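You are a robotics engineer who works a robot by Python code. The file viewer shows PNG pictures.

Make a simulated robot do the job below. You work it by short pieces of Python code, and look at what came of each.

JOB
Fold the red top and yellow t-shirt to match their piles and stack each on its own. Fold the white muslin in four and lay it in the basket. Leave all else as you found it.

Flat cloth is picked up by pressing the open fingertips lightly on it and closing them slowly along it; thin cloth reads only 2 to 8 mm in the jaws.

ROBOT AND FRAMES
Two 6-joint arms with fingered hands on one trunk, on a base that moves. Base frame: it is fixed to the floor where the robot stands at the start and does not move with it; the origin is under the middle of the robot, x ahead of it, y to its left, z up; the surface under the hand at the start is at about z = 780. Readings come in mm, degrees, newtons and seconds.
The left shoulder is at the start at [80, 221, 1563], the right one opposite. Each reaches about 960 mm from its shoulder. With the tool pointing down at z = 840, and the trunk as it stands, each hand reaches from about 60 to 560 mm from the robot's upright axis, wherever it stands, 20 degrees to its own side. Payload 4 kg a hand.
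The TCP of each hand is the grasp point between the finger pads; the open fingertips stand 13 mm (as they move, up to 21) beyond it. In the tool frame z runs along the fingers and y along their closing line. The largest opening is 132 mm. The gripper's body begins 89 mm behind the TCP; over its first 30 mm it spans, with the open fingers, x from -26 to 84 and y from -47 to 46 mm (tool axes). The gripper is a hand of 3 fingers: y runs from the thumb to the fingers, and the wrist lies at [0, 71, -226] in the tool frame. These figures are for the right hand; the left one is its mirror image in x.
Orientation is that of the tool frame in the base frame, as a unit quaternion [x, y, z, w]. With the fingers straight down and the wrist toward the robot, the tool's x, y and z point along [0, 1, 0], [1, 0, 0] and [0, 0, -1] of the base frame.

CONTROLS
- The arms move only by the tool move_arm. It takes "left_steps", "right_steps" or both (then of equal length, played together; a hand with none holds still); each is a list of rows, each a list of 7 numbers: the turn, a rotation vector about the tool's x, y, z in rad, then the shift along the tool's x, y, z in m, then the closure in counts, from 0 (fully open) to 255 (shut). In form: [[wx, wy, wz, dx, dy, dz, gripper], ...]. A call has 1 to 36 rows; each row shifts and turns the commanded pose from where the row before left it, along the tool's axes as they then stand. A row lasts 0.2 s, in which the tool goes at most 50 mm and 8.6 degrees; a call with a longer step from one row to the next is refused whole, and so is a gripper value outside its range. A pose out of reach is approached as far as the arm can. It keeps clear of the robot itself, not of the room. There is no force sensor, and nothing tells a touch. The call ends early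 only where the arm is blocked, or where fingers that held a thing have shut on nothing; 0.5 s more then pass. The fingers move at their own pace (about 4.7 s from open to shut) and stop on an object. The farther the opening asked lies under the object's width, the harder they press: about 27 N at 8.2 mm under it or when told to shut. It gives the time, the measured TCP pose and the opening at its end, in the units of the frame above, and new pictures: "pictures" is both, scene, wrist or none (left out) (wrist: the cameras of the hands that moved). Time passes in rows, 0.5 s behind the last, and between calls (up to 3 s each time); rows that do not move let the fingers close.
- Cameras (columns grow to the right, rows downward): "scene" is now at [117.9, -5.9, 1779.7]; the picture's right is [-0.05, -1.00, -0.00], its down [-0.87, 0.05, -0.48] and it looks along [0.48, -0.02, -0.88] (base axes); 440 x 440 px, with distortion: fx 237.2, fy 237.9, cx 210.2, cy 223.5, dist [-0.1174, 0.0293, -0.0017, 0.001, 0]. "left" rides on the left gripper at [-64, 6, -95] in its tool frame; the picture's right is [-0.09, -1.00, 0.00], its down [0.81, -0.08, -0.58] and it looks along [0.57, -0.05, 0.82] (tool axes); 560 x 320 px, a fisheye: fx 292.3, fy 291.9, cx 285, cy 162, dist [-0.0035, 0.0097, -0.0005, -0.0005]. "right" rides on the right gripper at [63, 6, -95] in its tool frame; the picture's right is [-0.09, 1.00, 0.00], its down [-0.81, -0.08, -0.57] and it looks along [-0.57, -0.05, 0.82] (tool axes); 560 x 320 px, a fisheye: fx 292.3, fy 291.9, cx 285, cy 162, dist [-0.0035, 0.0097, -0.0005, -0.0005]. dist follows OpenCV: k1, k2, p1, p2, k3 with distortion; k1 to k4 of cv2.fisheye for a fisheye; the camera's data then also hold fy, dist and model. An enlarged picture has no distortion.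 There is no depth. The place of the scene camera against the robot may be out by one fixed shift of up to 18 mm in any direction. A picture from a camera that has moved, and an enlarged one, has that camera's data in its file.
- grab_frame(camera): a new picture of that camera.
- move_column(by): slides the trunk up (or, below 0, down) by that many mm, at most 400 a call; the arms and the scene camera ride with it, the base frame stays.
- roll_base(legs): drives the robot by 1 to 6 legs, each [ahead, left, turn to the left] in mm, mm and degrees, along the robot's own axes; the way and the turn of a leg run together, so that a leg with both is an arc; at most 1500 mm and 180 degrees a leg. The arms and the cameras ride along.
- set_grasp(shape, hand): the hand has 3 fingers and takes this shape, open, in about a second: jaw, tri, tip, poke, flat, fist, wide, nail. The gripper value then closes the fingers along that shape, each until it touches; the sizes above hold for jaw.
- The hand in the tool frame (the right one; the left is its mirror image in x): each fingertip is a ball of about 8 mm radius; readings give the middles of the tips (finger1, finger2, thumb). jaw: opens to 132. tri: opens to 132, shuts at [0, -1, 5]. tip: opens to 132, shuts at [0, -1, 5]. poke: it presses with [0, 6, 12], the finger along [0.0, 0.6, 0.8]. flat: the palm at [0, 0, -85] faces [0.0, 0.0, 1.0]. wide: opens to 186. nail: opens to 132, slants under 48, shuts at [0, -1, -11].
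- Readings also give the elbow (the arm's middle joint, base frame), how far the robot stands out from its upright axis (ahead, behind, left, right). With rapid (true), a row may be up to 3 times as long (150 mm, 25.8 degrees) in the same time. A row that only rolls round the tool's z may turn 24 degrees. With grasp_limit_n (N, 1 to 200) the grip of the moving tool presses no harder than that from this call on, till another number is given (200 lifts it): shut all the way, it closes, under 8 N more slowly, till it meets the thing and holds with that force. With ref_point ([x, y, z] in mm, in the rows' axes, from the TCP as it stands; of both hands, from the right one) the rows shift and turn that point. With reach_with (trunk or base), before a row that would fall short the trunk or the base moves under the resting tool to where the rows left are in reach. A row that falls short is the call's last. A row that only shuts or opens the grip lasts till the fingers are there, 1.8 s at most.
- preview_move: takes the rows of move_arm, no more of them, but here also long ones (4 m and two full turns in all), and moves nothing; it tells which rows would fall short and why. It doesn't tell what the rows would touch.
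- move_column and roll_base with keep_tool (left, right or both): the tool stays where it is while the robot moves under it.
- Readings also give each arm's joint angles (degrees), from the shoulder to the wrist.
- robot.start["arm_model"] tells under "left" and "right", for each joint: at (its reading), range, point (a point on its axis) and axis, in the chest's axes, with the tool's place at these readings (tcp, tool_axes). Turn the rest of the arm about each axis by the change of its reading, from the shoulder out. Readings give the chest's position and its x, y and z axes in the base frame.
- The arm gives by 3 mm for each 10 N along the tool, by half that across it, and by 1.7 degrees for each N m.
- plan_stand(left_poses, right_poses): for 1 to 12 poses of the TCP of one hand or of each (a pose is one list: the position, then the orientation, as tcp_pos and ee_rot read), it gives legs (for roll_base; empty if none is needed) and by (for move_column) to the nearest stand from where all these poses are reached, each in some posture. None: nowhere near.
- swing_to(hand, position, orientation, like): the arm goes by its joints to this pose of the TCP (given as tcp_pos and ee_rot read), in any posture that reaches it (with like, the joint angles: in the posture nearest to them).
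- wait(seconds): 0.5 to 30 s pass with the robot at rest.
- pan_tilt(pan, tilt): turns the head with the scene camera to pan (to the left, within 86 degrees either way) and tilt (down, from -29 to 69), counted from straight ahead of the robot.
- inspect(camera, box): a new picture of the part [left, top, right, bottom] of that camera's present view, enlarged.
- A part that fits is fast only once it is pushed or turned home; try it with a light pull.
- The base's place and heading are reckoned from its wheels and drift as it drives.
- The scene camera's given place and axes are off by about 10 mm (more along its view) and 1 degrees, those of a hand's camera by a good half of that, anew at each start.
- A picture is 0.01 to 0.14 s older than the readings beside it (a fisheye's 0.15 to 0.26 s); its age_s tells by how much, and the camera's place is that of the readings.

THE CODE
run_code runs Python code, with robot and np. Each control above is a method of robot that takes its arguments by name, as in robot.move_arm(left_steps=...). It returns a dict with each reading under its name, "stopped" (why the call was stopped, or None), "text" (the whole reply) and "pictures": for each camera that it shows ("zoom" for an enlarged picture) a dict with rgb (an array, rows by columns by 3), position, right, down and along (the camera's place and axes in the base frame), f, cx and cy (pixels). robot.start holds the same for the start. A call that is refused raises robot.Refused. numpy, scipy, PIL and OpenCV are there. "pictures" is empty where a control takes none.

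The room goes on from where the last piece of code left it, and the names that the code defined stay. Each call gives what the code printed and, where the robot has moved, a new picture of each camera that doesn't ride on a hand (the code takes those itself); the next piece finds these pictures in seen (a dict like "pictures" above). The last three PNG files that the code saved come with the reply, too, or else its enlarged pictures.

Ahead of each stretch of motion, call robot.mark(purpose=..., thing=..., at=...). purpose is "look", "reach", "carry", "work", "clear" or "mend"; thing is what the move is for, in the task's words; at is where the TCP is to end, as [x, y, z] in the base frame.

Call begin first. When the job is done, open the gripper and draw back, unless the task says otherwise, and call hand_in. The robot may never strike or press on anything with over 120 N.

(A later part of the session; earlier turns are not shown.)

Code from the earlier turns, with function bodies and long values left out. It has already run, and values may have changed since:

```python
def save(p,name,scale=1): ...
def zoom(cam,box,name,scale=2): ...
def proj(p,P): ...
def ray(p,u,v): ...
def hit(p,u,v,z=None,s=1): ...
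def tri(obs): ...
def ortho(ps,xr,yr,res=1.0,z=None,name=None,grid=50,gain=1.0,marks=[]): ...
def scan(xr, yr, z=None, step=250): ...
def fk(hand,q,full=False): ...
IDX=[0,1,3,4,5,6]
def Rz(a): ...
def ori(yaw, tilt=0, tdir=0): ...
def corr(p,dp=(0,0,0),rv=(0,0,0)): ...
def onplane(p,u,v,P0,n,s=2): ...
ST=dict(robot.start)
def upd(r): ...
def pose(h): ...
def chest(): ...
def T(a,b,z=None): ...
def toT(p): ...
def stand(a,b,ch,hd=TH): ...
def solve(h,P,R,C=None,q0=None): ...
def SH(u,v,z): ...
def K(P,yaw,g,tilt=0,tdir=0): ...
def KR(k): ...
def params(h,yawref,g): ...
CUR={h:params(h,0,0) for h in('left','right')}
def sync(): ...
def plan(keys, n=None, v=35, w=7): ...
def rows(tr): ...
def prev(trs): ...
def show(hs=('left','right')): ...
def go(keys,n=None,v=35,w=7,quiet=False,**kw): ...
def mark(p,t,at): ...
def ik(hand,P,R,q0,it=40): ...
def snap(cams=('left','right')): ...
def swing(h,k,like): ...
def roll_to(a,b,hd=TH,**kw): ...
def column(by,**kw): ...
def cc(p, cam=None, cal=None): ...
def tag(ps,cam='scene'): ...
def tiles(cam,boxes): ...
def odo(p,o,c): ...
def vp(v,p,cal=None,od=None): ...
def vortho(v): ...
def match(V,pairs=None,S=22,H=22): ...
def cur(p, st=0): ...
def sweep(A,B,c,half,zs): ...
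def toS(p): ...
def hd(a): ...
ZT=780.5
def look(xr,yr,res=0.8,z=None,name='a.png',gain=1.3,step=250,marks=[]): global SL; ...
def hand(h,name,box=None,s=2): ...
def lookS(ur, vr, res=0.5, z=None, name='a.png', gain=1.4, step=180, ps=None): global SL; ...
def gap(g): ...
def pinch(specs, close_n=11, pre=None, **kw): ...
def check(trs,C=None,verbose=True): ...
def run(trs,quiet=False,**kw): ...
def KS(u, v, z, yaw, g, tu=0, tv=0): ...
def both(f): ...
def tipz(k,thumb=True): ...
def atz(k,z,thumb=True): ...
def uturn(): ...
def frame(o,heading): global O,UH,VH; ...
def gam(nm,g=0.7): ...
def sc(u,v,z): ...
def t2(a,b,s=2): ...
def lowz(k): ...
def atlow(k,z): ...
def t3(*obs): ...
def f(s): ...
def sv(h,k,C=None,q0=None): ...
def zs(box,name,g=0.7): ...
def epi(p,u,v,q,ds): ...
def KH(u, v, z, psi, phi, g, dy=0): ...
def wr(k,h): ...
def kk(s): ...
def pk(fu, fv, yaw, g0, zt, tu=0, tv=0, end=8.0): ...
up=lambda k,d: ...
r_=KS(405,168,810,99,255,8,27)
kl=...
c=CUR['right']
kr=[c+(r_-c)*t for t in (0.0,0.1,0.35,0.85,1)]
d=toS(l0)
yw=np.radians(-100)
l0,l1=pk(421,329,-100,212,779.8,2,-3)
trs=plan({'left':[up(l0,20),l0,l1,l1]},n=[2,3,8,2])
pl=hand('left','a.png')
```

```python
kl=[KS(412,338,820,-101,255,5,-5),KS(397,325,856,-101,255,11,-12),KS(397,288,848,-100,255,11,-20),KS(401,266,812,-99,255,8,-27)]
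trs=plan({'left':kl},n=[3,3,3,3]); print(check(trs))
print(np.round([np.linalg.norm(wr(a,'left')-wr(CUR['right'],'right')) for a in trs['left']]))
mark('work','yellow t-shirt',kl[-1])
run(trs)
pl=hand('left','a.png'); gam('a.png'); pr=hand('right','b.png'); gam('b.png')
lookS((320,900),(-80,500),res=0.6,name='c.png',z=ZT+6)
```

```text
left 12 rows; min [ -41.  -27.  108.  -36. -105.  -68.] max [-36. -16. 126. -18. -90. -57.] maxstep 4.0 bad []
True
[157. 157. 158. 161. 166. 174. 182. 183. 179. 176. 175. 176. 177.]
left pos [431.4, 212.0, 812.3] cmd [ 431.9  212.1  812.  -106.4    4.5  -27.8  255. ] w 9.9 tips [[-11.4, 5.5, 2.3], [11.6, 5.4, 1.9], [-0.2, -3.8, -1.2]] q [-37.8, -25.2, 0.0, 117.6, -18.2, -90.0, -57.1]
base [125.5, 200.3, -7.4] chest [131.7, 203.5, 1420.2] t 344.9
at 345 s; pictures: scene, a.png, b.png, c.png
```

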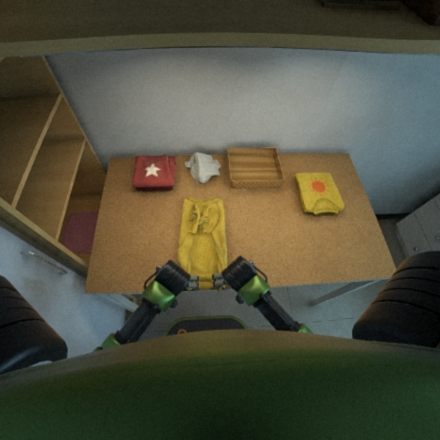

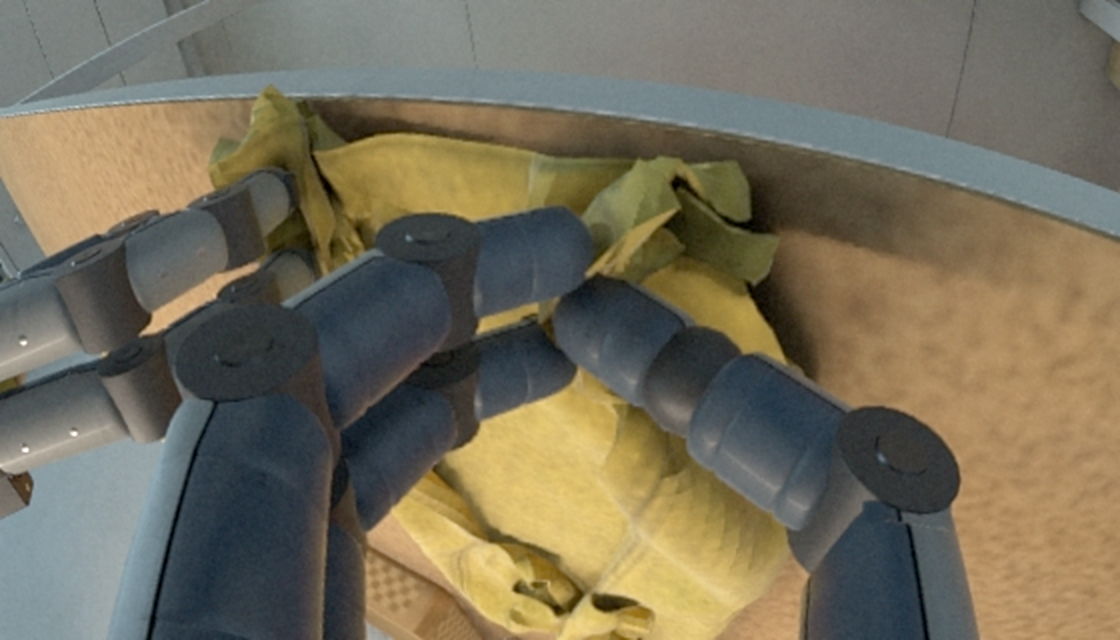

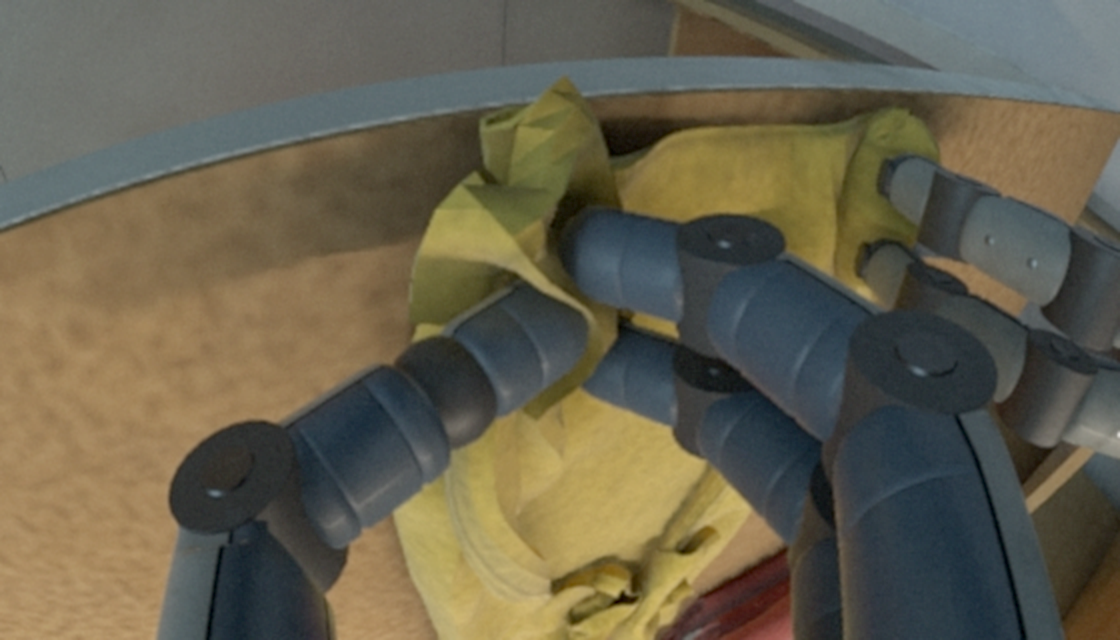

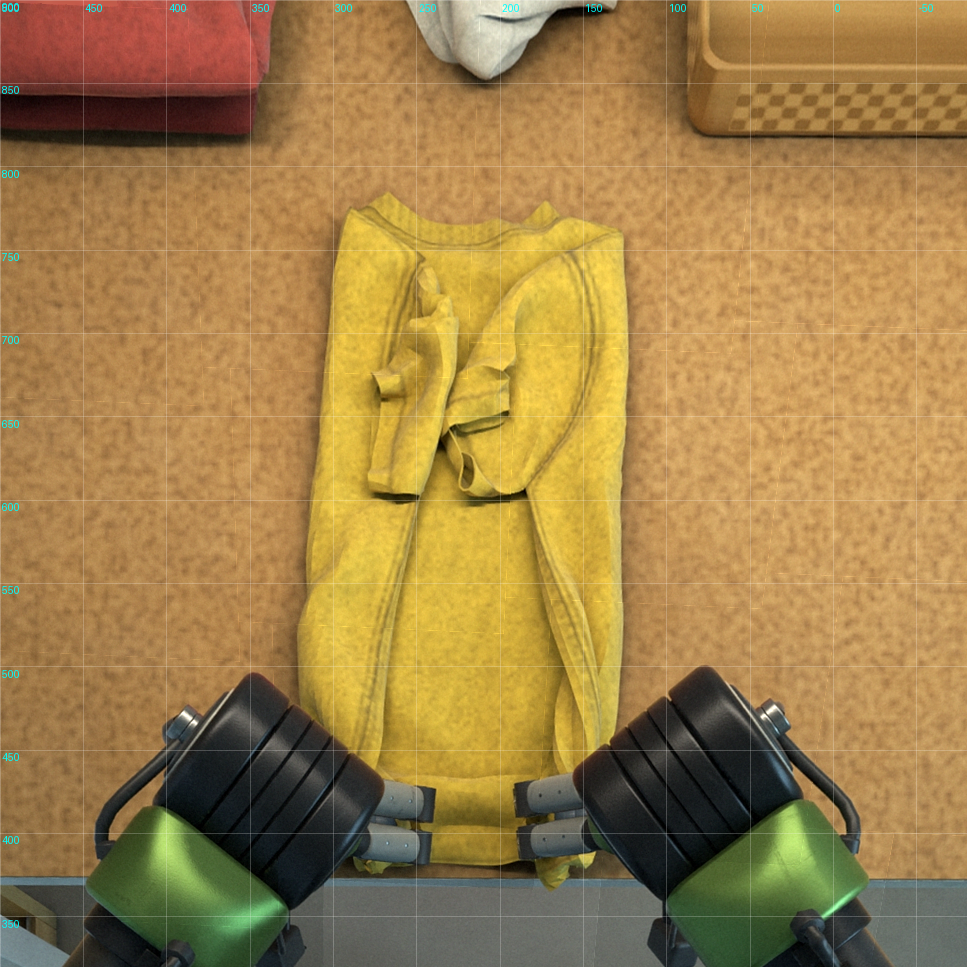

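```python
mark('clear','yellow t-shirt',SH(405,275,850))
kl=[KS(401,266,813,-99,208,8,-28),KS(402,268,832,-99,203,9,-28),KS(404,276,852,-99,200,10,-26)]
kr=[KS(405,168,812,99,208,8,28),KS(405,166,832,99,203,9,28),KS(405,158,852,99,200,10,26)]
trs=plan({'left':kl,'right':kr},n=[5,2,2]); print(check(trs))
run(trs)
pl=hand('left','a.png'); gam('a.png'); pr=hand('right','b.png'); gam('b.png')
lookS((330,830),(20,420),res=0.45,name='c.png',z=ZT+8)
```

```text
left 9 rows; min [-37. -26. 117. -20. -95. -60.] max [-36. -24. 124. -17. -89. -58.] maxstep 2.0 bad []
right 9 rows; min [-36. -26. 117. -20. -94. -61.] max [-35. -24. 124. -17. -88. -60.] maxstep 2.0 bad []
True
left pos [435.3, 221.7, 852.0] cmd [ 436.2  221.7  852.  -106.4    6.6  -27.1  200. ] w 28.3 tips [[-12.3, 20.9, 5.0], [11.4, 22.0, 5.7], [-1.1, -23.9, 3.1]] q [-37.3, -26.5, 0.0, 124.9, -20.1, -94.8, -59.1]
right pos [420.8, 104.3, 850.8] cmd [422.  104.5 852.   91.6  13.3  24.5 200. ] w 27.4 tips [[12.4, 21.7, 4.8], [-11.9, 21.5, 4.9], [-0.3, -23.5, 3.7]] q [-36.6, -26.6, 0.0, 124.8, -20.2, -94.2, -59.7]
base [125.5, 200.3, -7.4] chest [131.5, 203.6, 1420.2] t 347.8
at 348 s; pictures: scene, a.png, b.png, c.png
```

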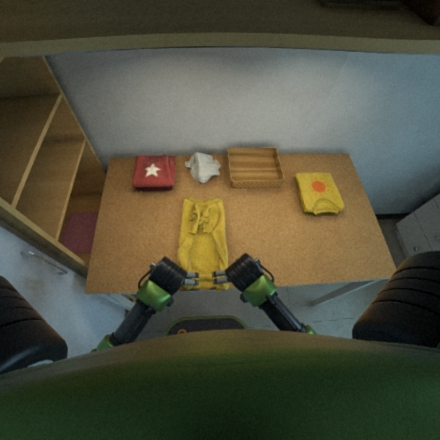

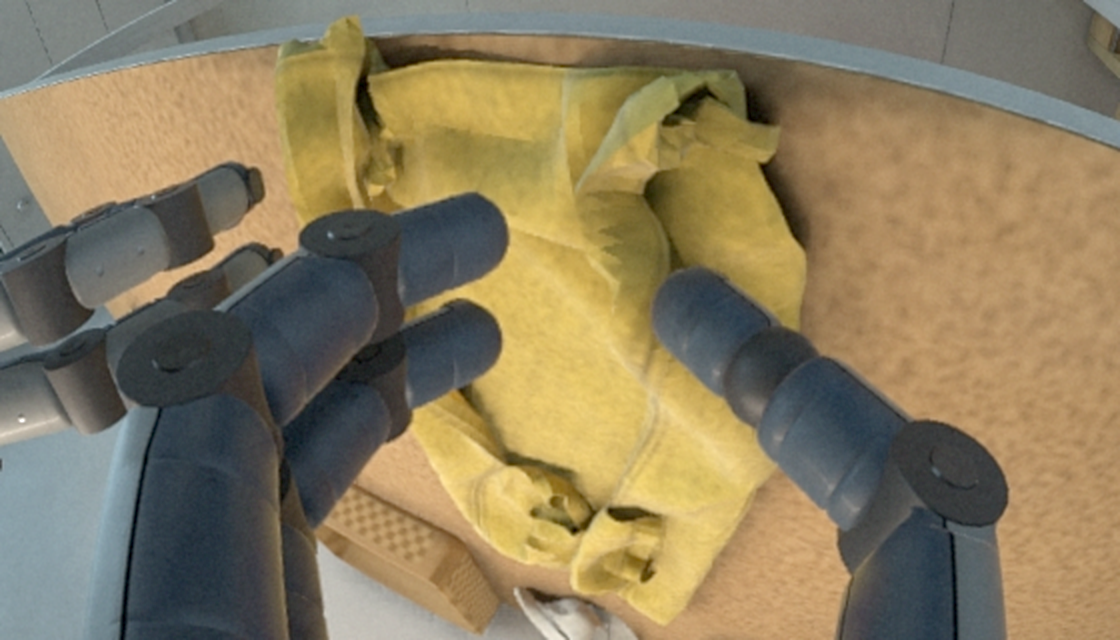

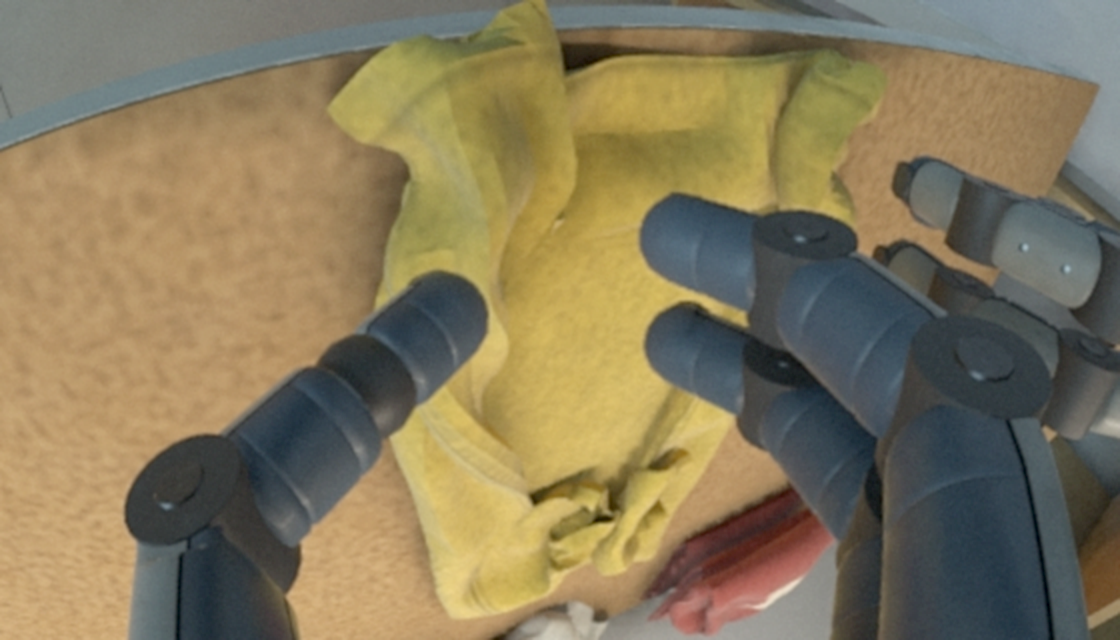

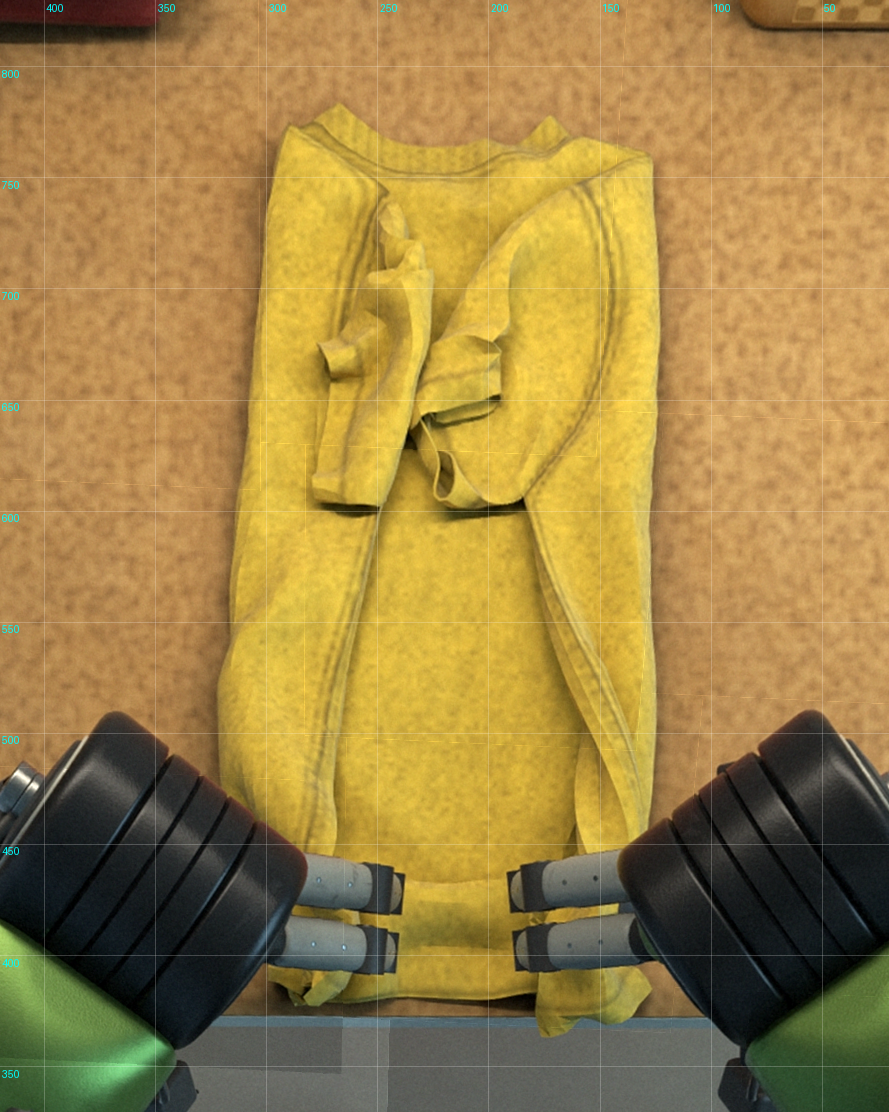

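```python
zl=hand('left','a.png',box=[265,20,425,200]); gam('a.png',0.8)
zr=hand('right','b.png',box=[150,0,320,170]); gam('b.png',0.8)
zS=zs([178,238,232,292],'c.png',0.85)
```

```text
at 348 s; pictures: a.png, b.png, c.png
```

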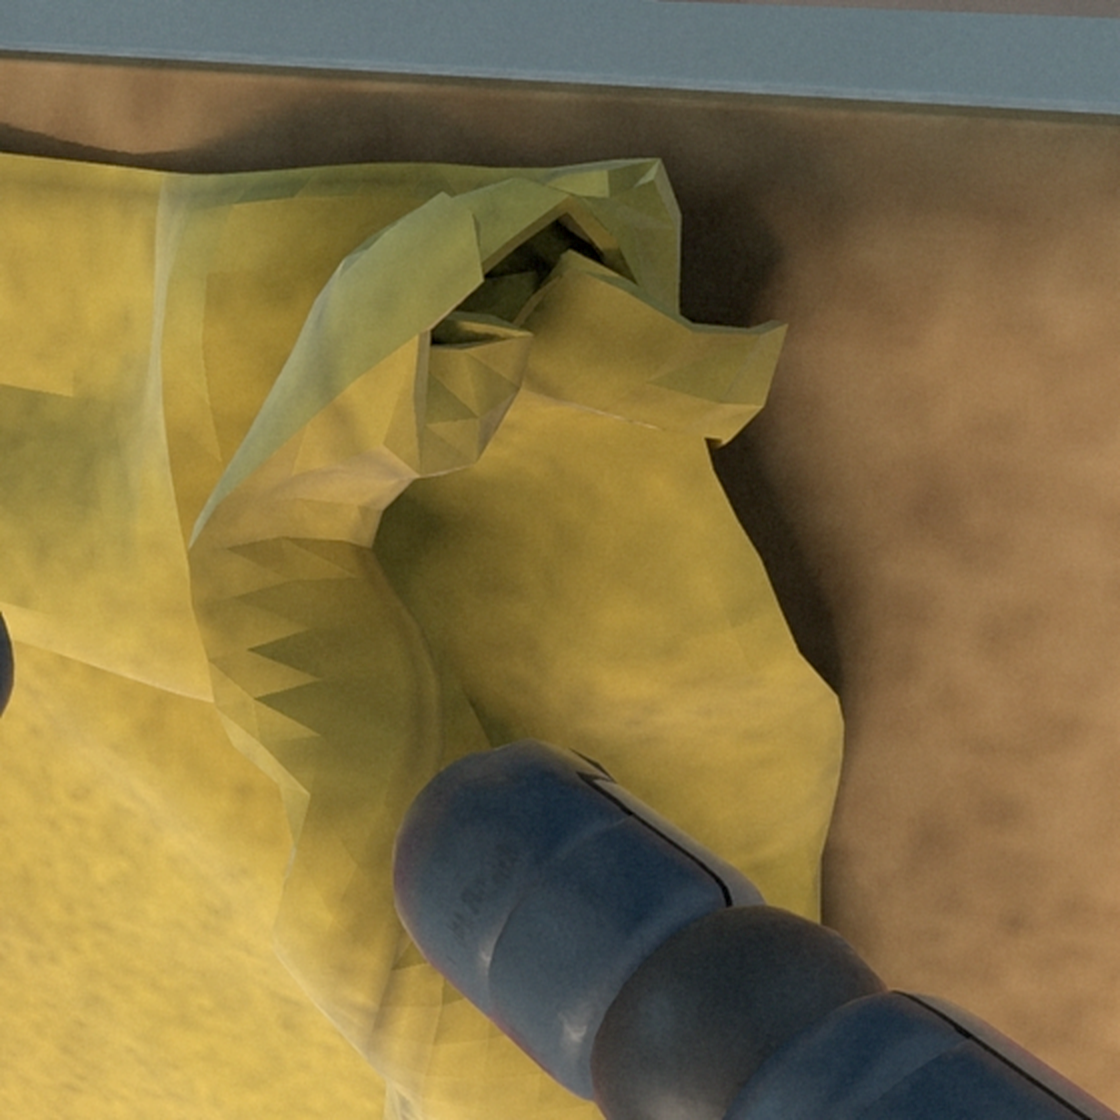

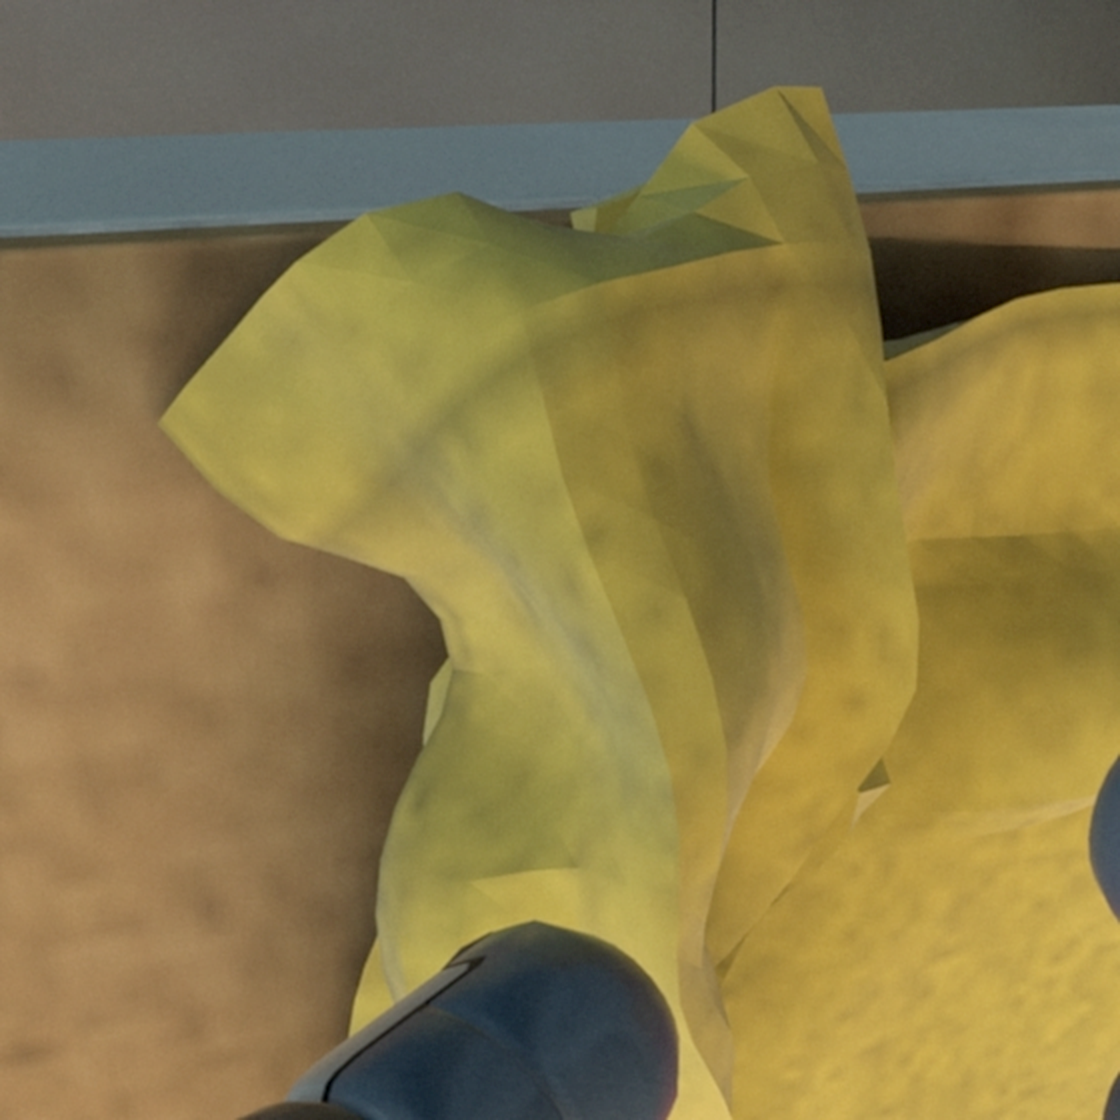

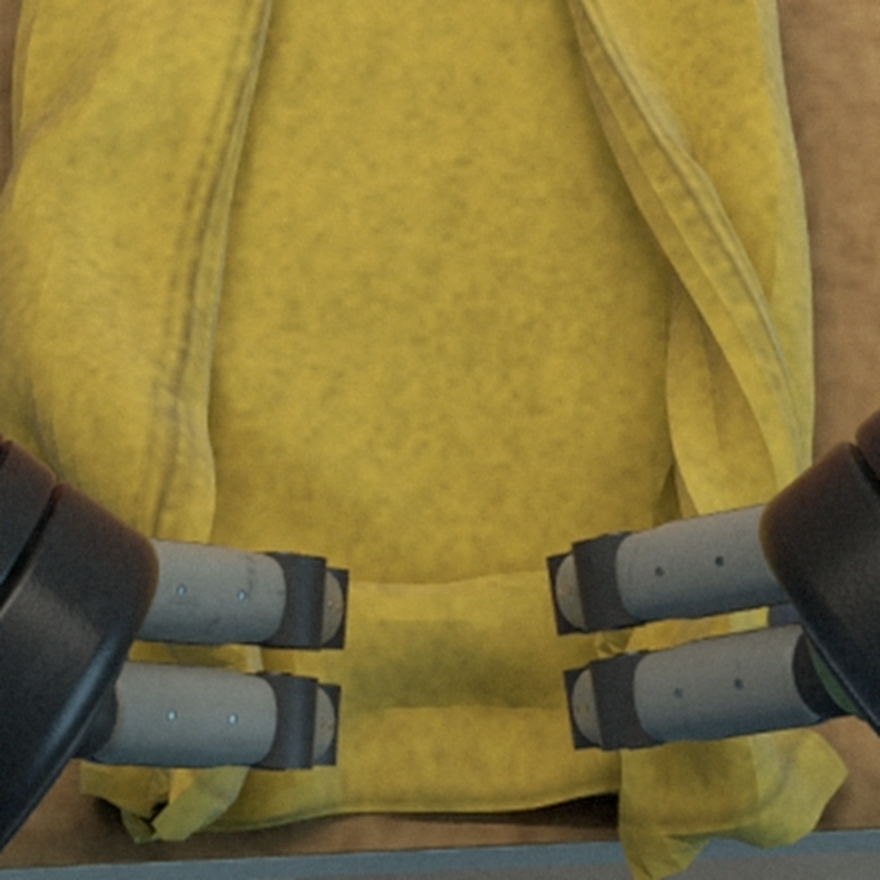

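```python
print('R tip',t2((zr,160,420),(zS,848,770)))
print('R hem pt',t2((zr,455,193),(zS,785,845)))
print('R tip (two hands)',t2((pr,328,108),(pl,277,60)))
print('R top',t2((pr,540,2),(pl,348,17)))
print('L corner',t2((zl,788,324),(zS,82,762)))
# left flap's inner edge and right seam: heights by matching the hand view against the scene
for (u,v) in [(215,520),(213,400),(225,250),(250,100)]:
    print('L edge',[(z,toS(hit(zS,u,v,z,2)).tolist(),np.round(proj(pl,hit(zS,u,v,z,2))[0]*2).tolist(),np.round(proj(pr,hit(zS,u,v,z,2))[0]*2).tolist()) for z in (790,800,810)])
hand('right','a.png',box=[230,120,400,290]); gam('a.png',0.9)
```

```text
R tip (array([385.3, 126.5]), np.float64(791.2), 0.4)
R hem pt (array([365. , 144.3]), np.float64(811.9), 0.2)
R tip (two hands) (array([381.6, 126.7]), np.float64(789.6), 4.1)
R top (array([364.6, 175.2]), np.float64(792.1), 1.5)
L corner (array([401.8, 300.9]), np.float64(761.2), 0.7)
L edge [(790, [449.8, 268.4], [647.0, 287.0], [752.0, 222.0]), (800, [446.7, 267.9], [635.0, 300.0], [769.0, 231.0]), (810, [443.7, 267.4], [621.0, 314.0], [788.0, 241.0])]
L edge [(790, [478.8, 268.5], [647.0, 349.0], [732.0, 279.0]), (800, [475.3, 268.0], [636.0, 362.0], [748.0, 289.0]), (810, [472.0, 267.4], [623.0, 377.0], [765.0, 299.0])]
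L edge [(790, [516.2, 265.1], [638.0, 409.0], [703.0, 343.0]), (800, [512.3, 264.7], [628.0, 422.0], [717.0, 353.0]), (810, [508.5, 264.2], [617.0, 437.0], [732.0, 364.0])]
L edge [(790, [554.8, 258.5], [625.0, 455.0], [673.0, 399.0]), (800, [550.5, 258.1], [615.0, 467.0], [685.0, 410.0]), (810, [546.3, 257.6], [605.0, 480.0], [697.0, 421.0])]
at 348 s; pictures: a.png
```

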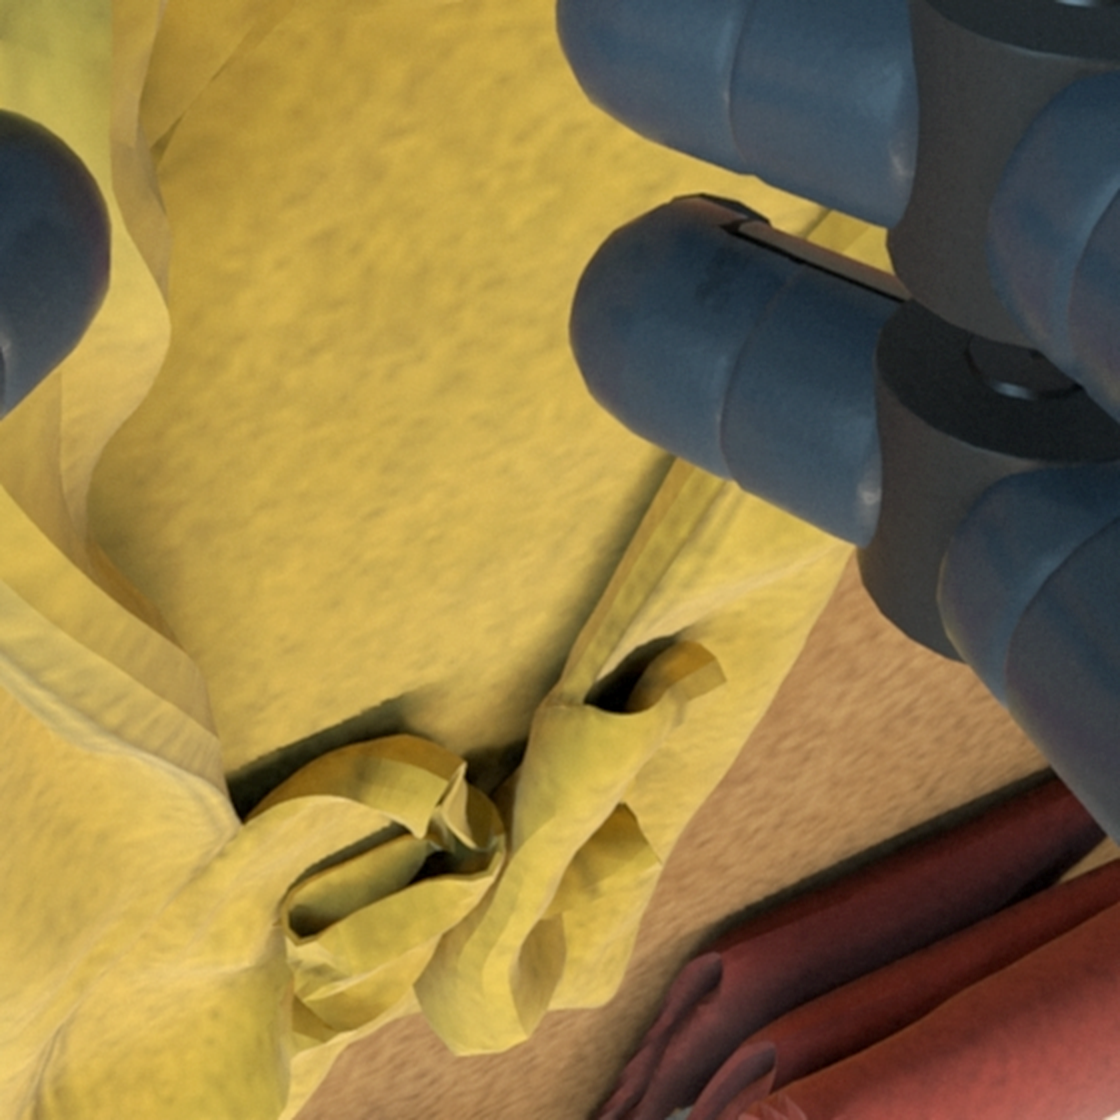

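```python
l0,l1=pk(522,254,-95,196,786.5,0,-3)
print(toS(l0),toS(l1),tipz(l0,False),tipz(l0))
kl=[KS(470,280,850,-97,198,5,-14),up(l0,28),l0,l1,l1]
kr=[KS(480,105,875,112,195,9,16),KS(590,85,880,130,190,8,8),KS(680,90,872,148,185,6,3),KS(745,120,850,170,180,4,0),KS(745,120,850,170,180,4,0)]
trs=plan({'left':kl,'right':kr},n=[3,3,3,8,2]); print(check(trs))
print(np.round([np.linalg.norm(wr(a,'left')-wr(b,'right')) for a,b in zip(trs['left'],trs['right'])]))
mark('reach','yellow t-shirt',l1)
run(trs)
pl=hand('left','a.png'); gam('a.png',0.85); pr=hand('right','b.png'); gam('b.png',0.85)
lookS((330,830),(20,420),res=0.45,name='c.png',z=ZT+8)
```

```text
[524.  277.2] [522.7 262. ] 788.072867931019 786.5
left 19 rows; min [ -37.  -26.   88.  -35. -113.  -72.] max [-33.   5. 124. -20. -95. -60.] maxstep 8.0 bad []
right 19 rows; min [ -35.  -26.   77.  -32.  -94. -149.] max [-15.  18. 125. -20. -56. -61.] maxstep 10.0 bad []
True
[188. 182. 173. 162. 146. 129. 120. 122. 133. 144. 149. 153. 156. 159. 161. 163. 165. 165. 165. 165.]
left pos [552.3, 191.9, 798.6] cmd [ 552.1  192.5  799.3 -102.4   -0.4   -3.   255. ] w 8.7 tips [[-12.5, 7.6, 3.0], [12.2, 8.1, 2.3], [-0.1, -3.9, -0.6]] q [-35.5, 3.7, 0.0, 89.3, -33.7, -109.9, -66.2]
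right pos [753.4, 22.7, 849.8] cmd [754.3  23.  850.  162.6   4.   -0.5 180. ] w 36.9 tips [[11.9, 27.2, 5.2], [-11.8, 26.8, 6.4], [0.1, -27.8, 4.7]] q [-15.9, 17.2, 0.0, 78.7, -20.6, -56.3, -148.9]
base [125.5, 200.3, -7.4] chest [134.0, 203.1, 1420.2] t 352.4
at 352 s; pictures: scene, a.png, b.png, c.png
```

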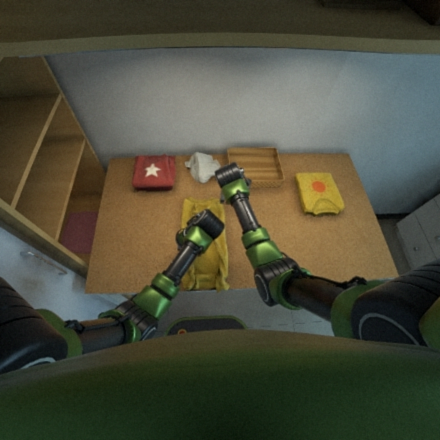

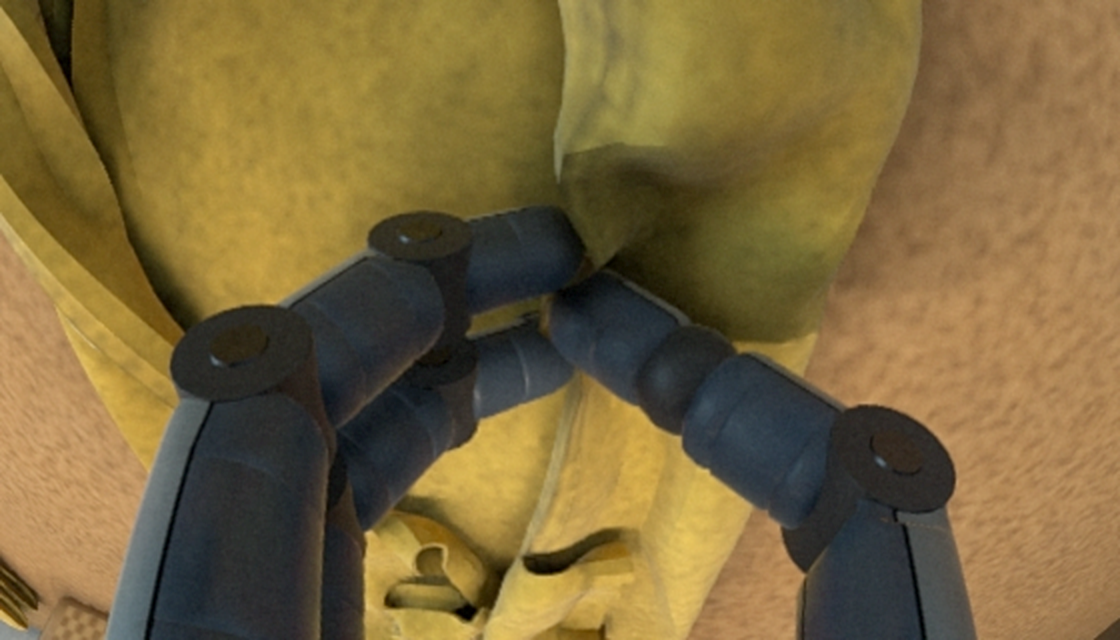

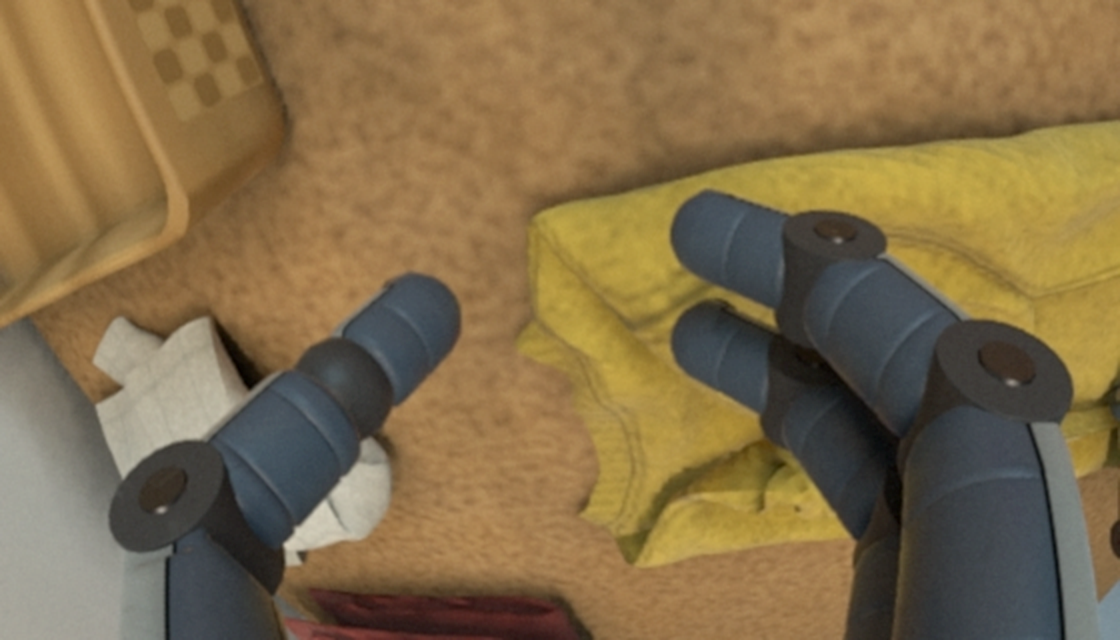

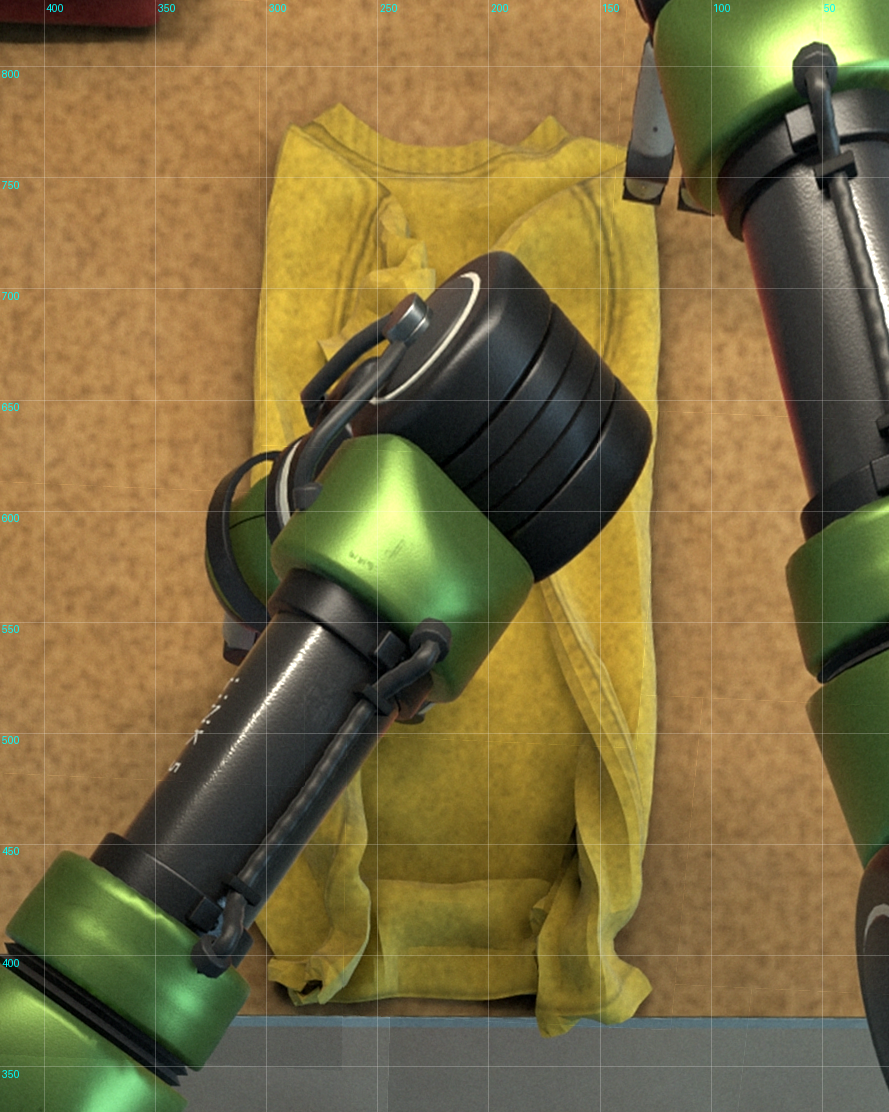

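```python
print([[toS(hit(pl,u,v,z,2)).tolist() for z in (788,797)] for u,v in [(921,30),(880,185),(830,285),(815,335),(750,515)]])
print('R shoulder',[[toS(hit(pr,u,v,z,2)).tolist() for z in (785,792)] for u,v in [(532,216),(528,280),(535,320),(517,348),(640,188),(640,565),(583,513)]])
lookS((640,800),(100,330),res=0.25,name='c.png',z=ZT+7,ps=SL)
```

```text
[[[464.5, 321.0], [464.1, 315.8]], [[495.6, 319.2], [492.4, 314.1]], [[519.0, 314.0], [513.6, 309.4]], [[532.0, 314.0], [525.4, 309.4]], [[598.1, 313.8], [585.5, 309.3]]]
R shoulder [[[761.8, 128.0], [759.8, 124.9]], [[769.5, 148.2], [767.3, 144.1]], [[772.0, 163.0], [769.7, 158.3]], [[781.5, 172.7], [778.6, 167.5]], [[730.5, 126.7], [730.0, 123.8]], [[768.6, 318.6], [766.3, 306.5]], [[784.2, 267.7], [781.4, 258.0]]]
at 352 s; pictures: c.png
```

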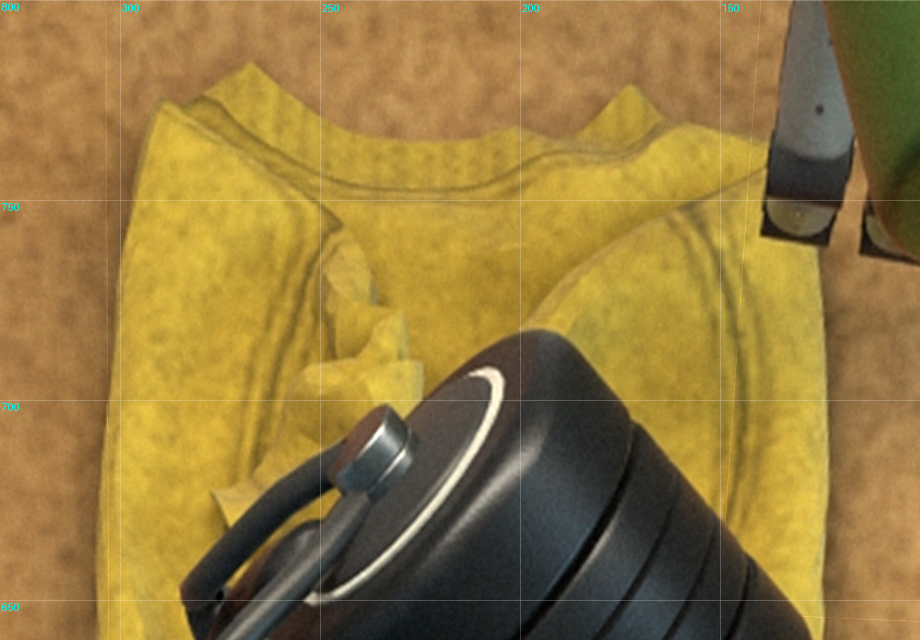

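```python
def wd(trs):
    L=trs.get('left',[CUR['left']]*99); R=trs.get('right',[CUR['right']]*99)
    return np.round([np.linalg.norm(wr(a,'left')-wr(b,'right')) for a,b in zip(L,R)])
kl=[KS(522,250,808,-94,255,0,-9),KS(521,236,804,-93,255,0,-14),KS(521,232,807,-93,212,0,-15)]
trs=plan({'left':kl},n=[2,2,4]); print(check(trs),wd(trs))
mark('work','yellow t-shirt',kl[-1]); run(trs,quiet=True)
kl=[KS(528,240,850,-98,200,2,-16),KS(640,275,868,-138,195,2,-12),KS(750,280,842,-176,195,-3,-6)]
c=CUR['right']; r_=KS(746,148,838,176,195,-3,5); kr=[c,c+(r_-c)*0.3,r_]
trs=plan({'left':kl,'right':kr},n=[2,6,6]); print(check(trs),wd(trs))
if min(wd(trs))>140:
    mark('reach','yellow t-shirt',SH(738,277,795)); run(trs)
    pl=hand('left','a.png'); gam('a.png',0.85); pr=hand('right','b.png'); gam('b.png',0.85)
    lookS((330,830),(20,420),res=0.45,name='c.png',z=ZT+8)
```

```text
left 8 rows; min [ -35.    3.   88.  -34. -110.  -66.] max [ -33.    4.   93.  -23. -107.  -64.] maxstep 3.0 bad []
True [165. 166. 167. 169. 171. 171. 171. 170. 170.]
left 14 rows; min [ -33.    1.   69.  -28. -108. -156.] max [-15.  24. 102.  -9. -57. -64.] maxstep 8.0 bad []
right 14 rows; min [ -16.   18.   70.  -21.  -57. -157.] max [ -15.   23.   77.   -9.  -56. -149.] maxstep 2.0 bad []
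True [170. 175. 182. 183. 181. 178. 175. 172. 170. 167. 164. 162. 162. 163. 166.]
left pos [779.3, 180.6, 842.1] cmd [ 779.8  181.1  842.  -183.4   -3.7   -5.6  195. ] w 30.4 tips [[-11.7, 22.5, 4.6], [12.3, 22.8, 4.6], [0.1, -23.5, 3.3]] q [-15.6, 22.6, 0.0, 70.9, -8.9, -57.3, -155.9]
right pos [757.7, 50.3, 837.3] cmd [758.8  50.7 838.  168.6  -2.3   5.3 195. ] w 30.8 tips [[12.3, 23.8, 4.9], [-11.5, 23.6, 4.8], [0.2, -25.2, 3.5]] q [-15.2, 21.7, 0.0, 71.6, -9.2, -57.1, -156.7]
base [125.5, 200.3, -7.4] chest [134.9, 203.1, 1420.2] t 358.3
at 358 s; pictures: scene, a.png, b.png, c.png
```

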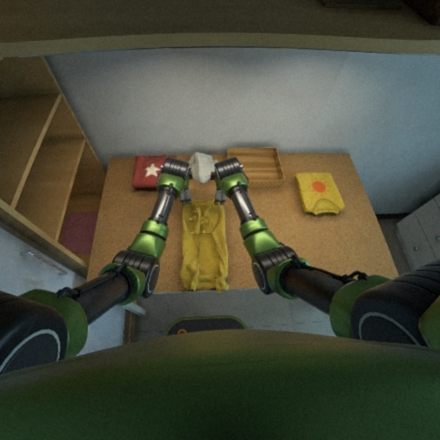

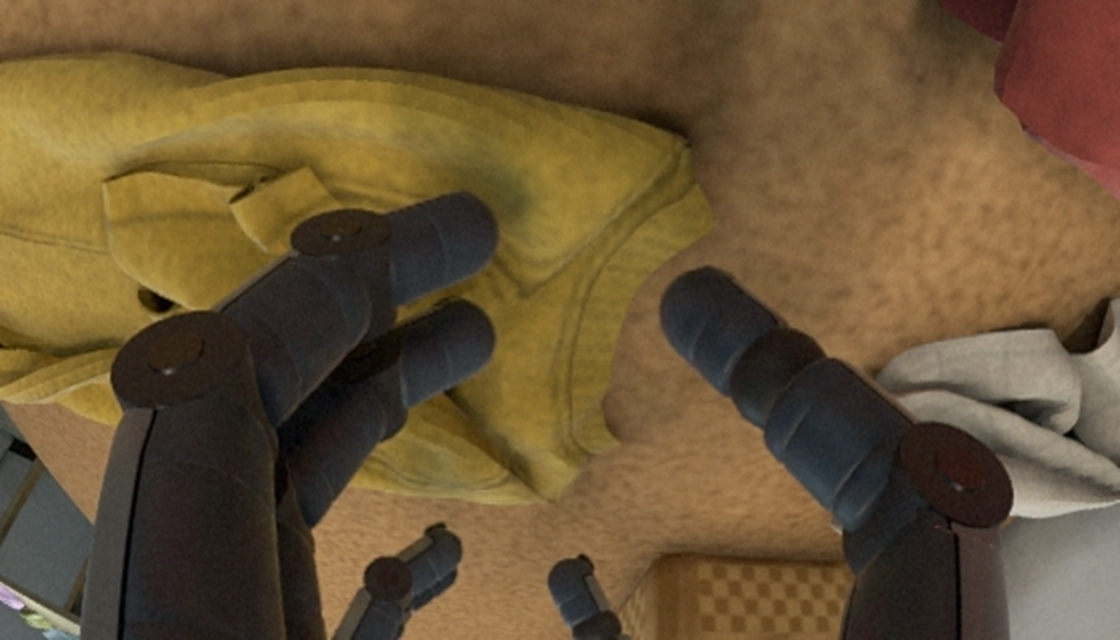

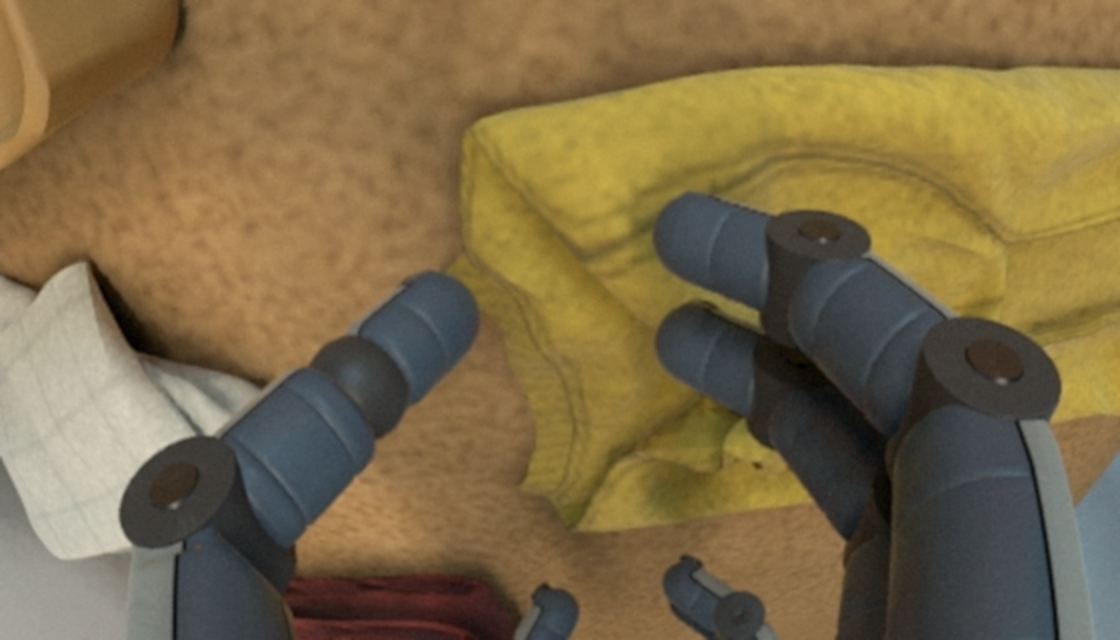

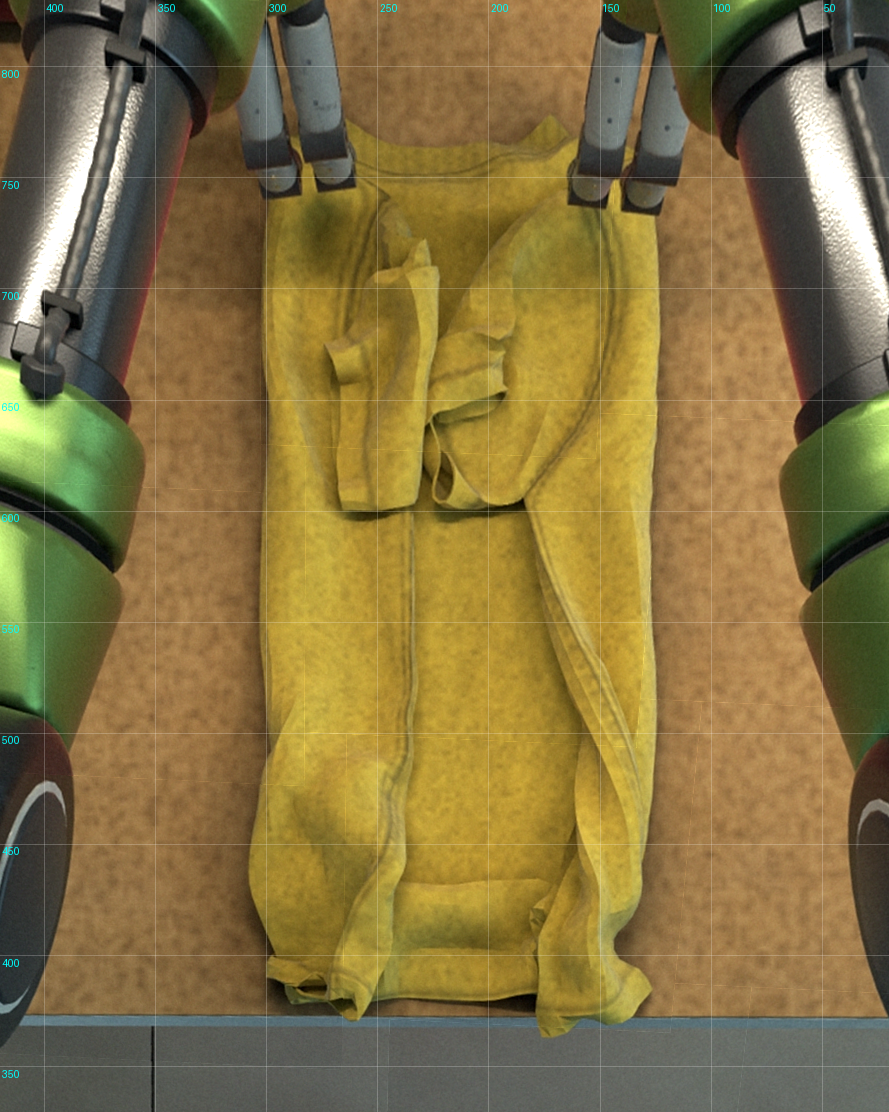

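```python
print('Lcorner',t2((pl,690,143),(pr,575,530)),'Ltip',t2((pl,716,225),(pr,523,485)),'Rcorner',t2((pl,553,502),(pr,470,128)))
print([toS(hit(pl,u,v,786,2)).tolist() for u,v in [(697,180),(716,225)]],[toS(hit(pr,u,v,787,2)).tolist() for u,v in [(460,175),(460,215),(466,250)]])
q=np.array(ST['right_joint angles'])
for a,z,lean in ((738,796,-5),(715,860,5),(640,935,18),(560,945,28),(470,900,34),(420,835,38),(385,825,38)):
    k=KS(a,149,z,178,255,lean,5); q,e=solve('right',k[:3],KR(k),None,q); w=wr(k,'right')
    print(a,z,lean,q[IDX],e,'wrist',toS(w),round(w[2]))
print([k for k in ST if 'stand' in k or 'out' in k], [ST[k] for k in ST if 'stand' in k or 'elbow' in k])
```

```text
Lcorner (array([767.4, 298.9]), np.float64(794.0), 1.9) Ltip (array([783.4, 273.4]), np.float64(784.8), 1.9) Rcorner (array([761.3, 127.5]), np.float64(788.3), 0.5)
[[775.6, 286.0], [784.9, 273.9]] [[766.7, 139.2], [769.7, 150.1], [771.0, 160.6]]
738 796 -5 [ -15.   24.   62.   -7.  -51. -159.] 0.0 wrist [687.  131.5] 1027
715 860 5 [ -17.   13.   86.  -11.  -55. -157.] 0.0 wrist [624.6 132.1] 1078
640 935 18 [ -23.   -4.  114.  -21.  -56. -150.] 0.1 wrist [502.7 133.1] 1127
560 945 28 [ -33.  -20.  125.  -40.  -48. -132.] 0.0 wrist [391.3 134. ] 1111
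470 900 34 [-53. -33. 123. -70. -53. -96.] 0.0 wrist [284.9 134.7] 1047
420 835 38 [-72. -34. 110. -82. -69. -73.] 0.1 wrist [225.  135.2] 969
385 825 38 [-87. -35. 108. -80. -82. -69.] 0.2 wrist [190.  135.2] 959
['stands out', "left joints allow a turn about the tool's z of", "right joints allow a turn about the tool's z of", 'right hand out of reach, approached as far as the arm can'] [[404.0, 342.0, 1089.0], [354.0, -3.0, 1086.0], [710.0, 290.0, 310.0, 310.0]]
at 358 s; pictures: none, as the robot has not moved
```

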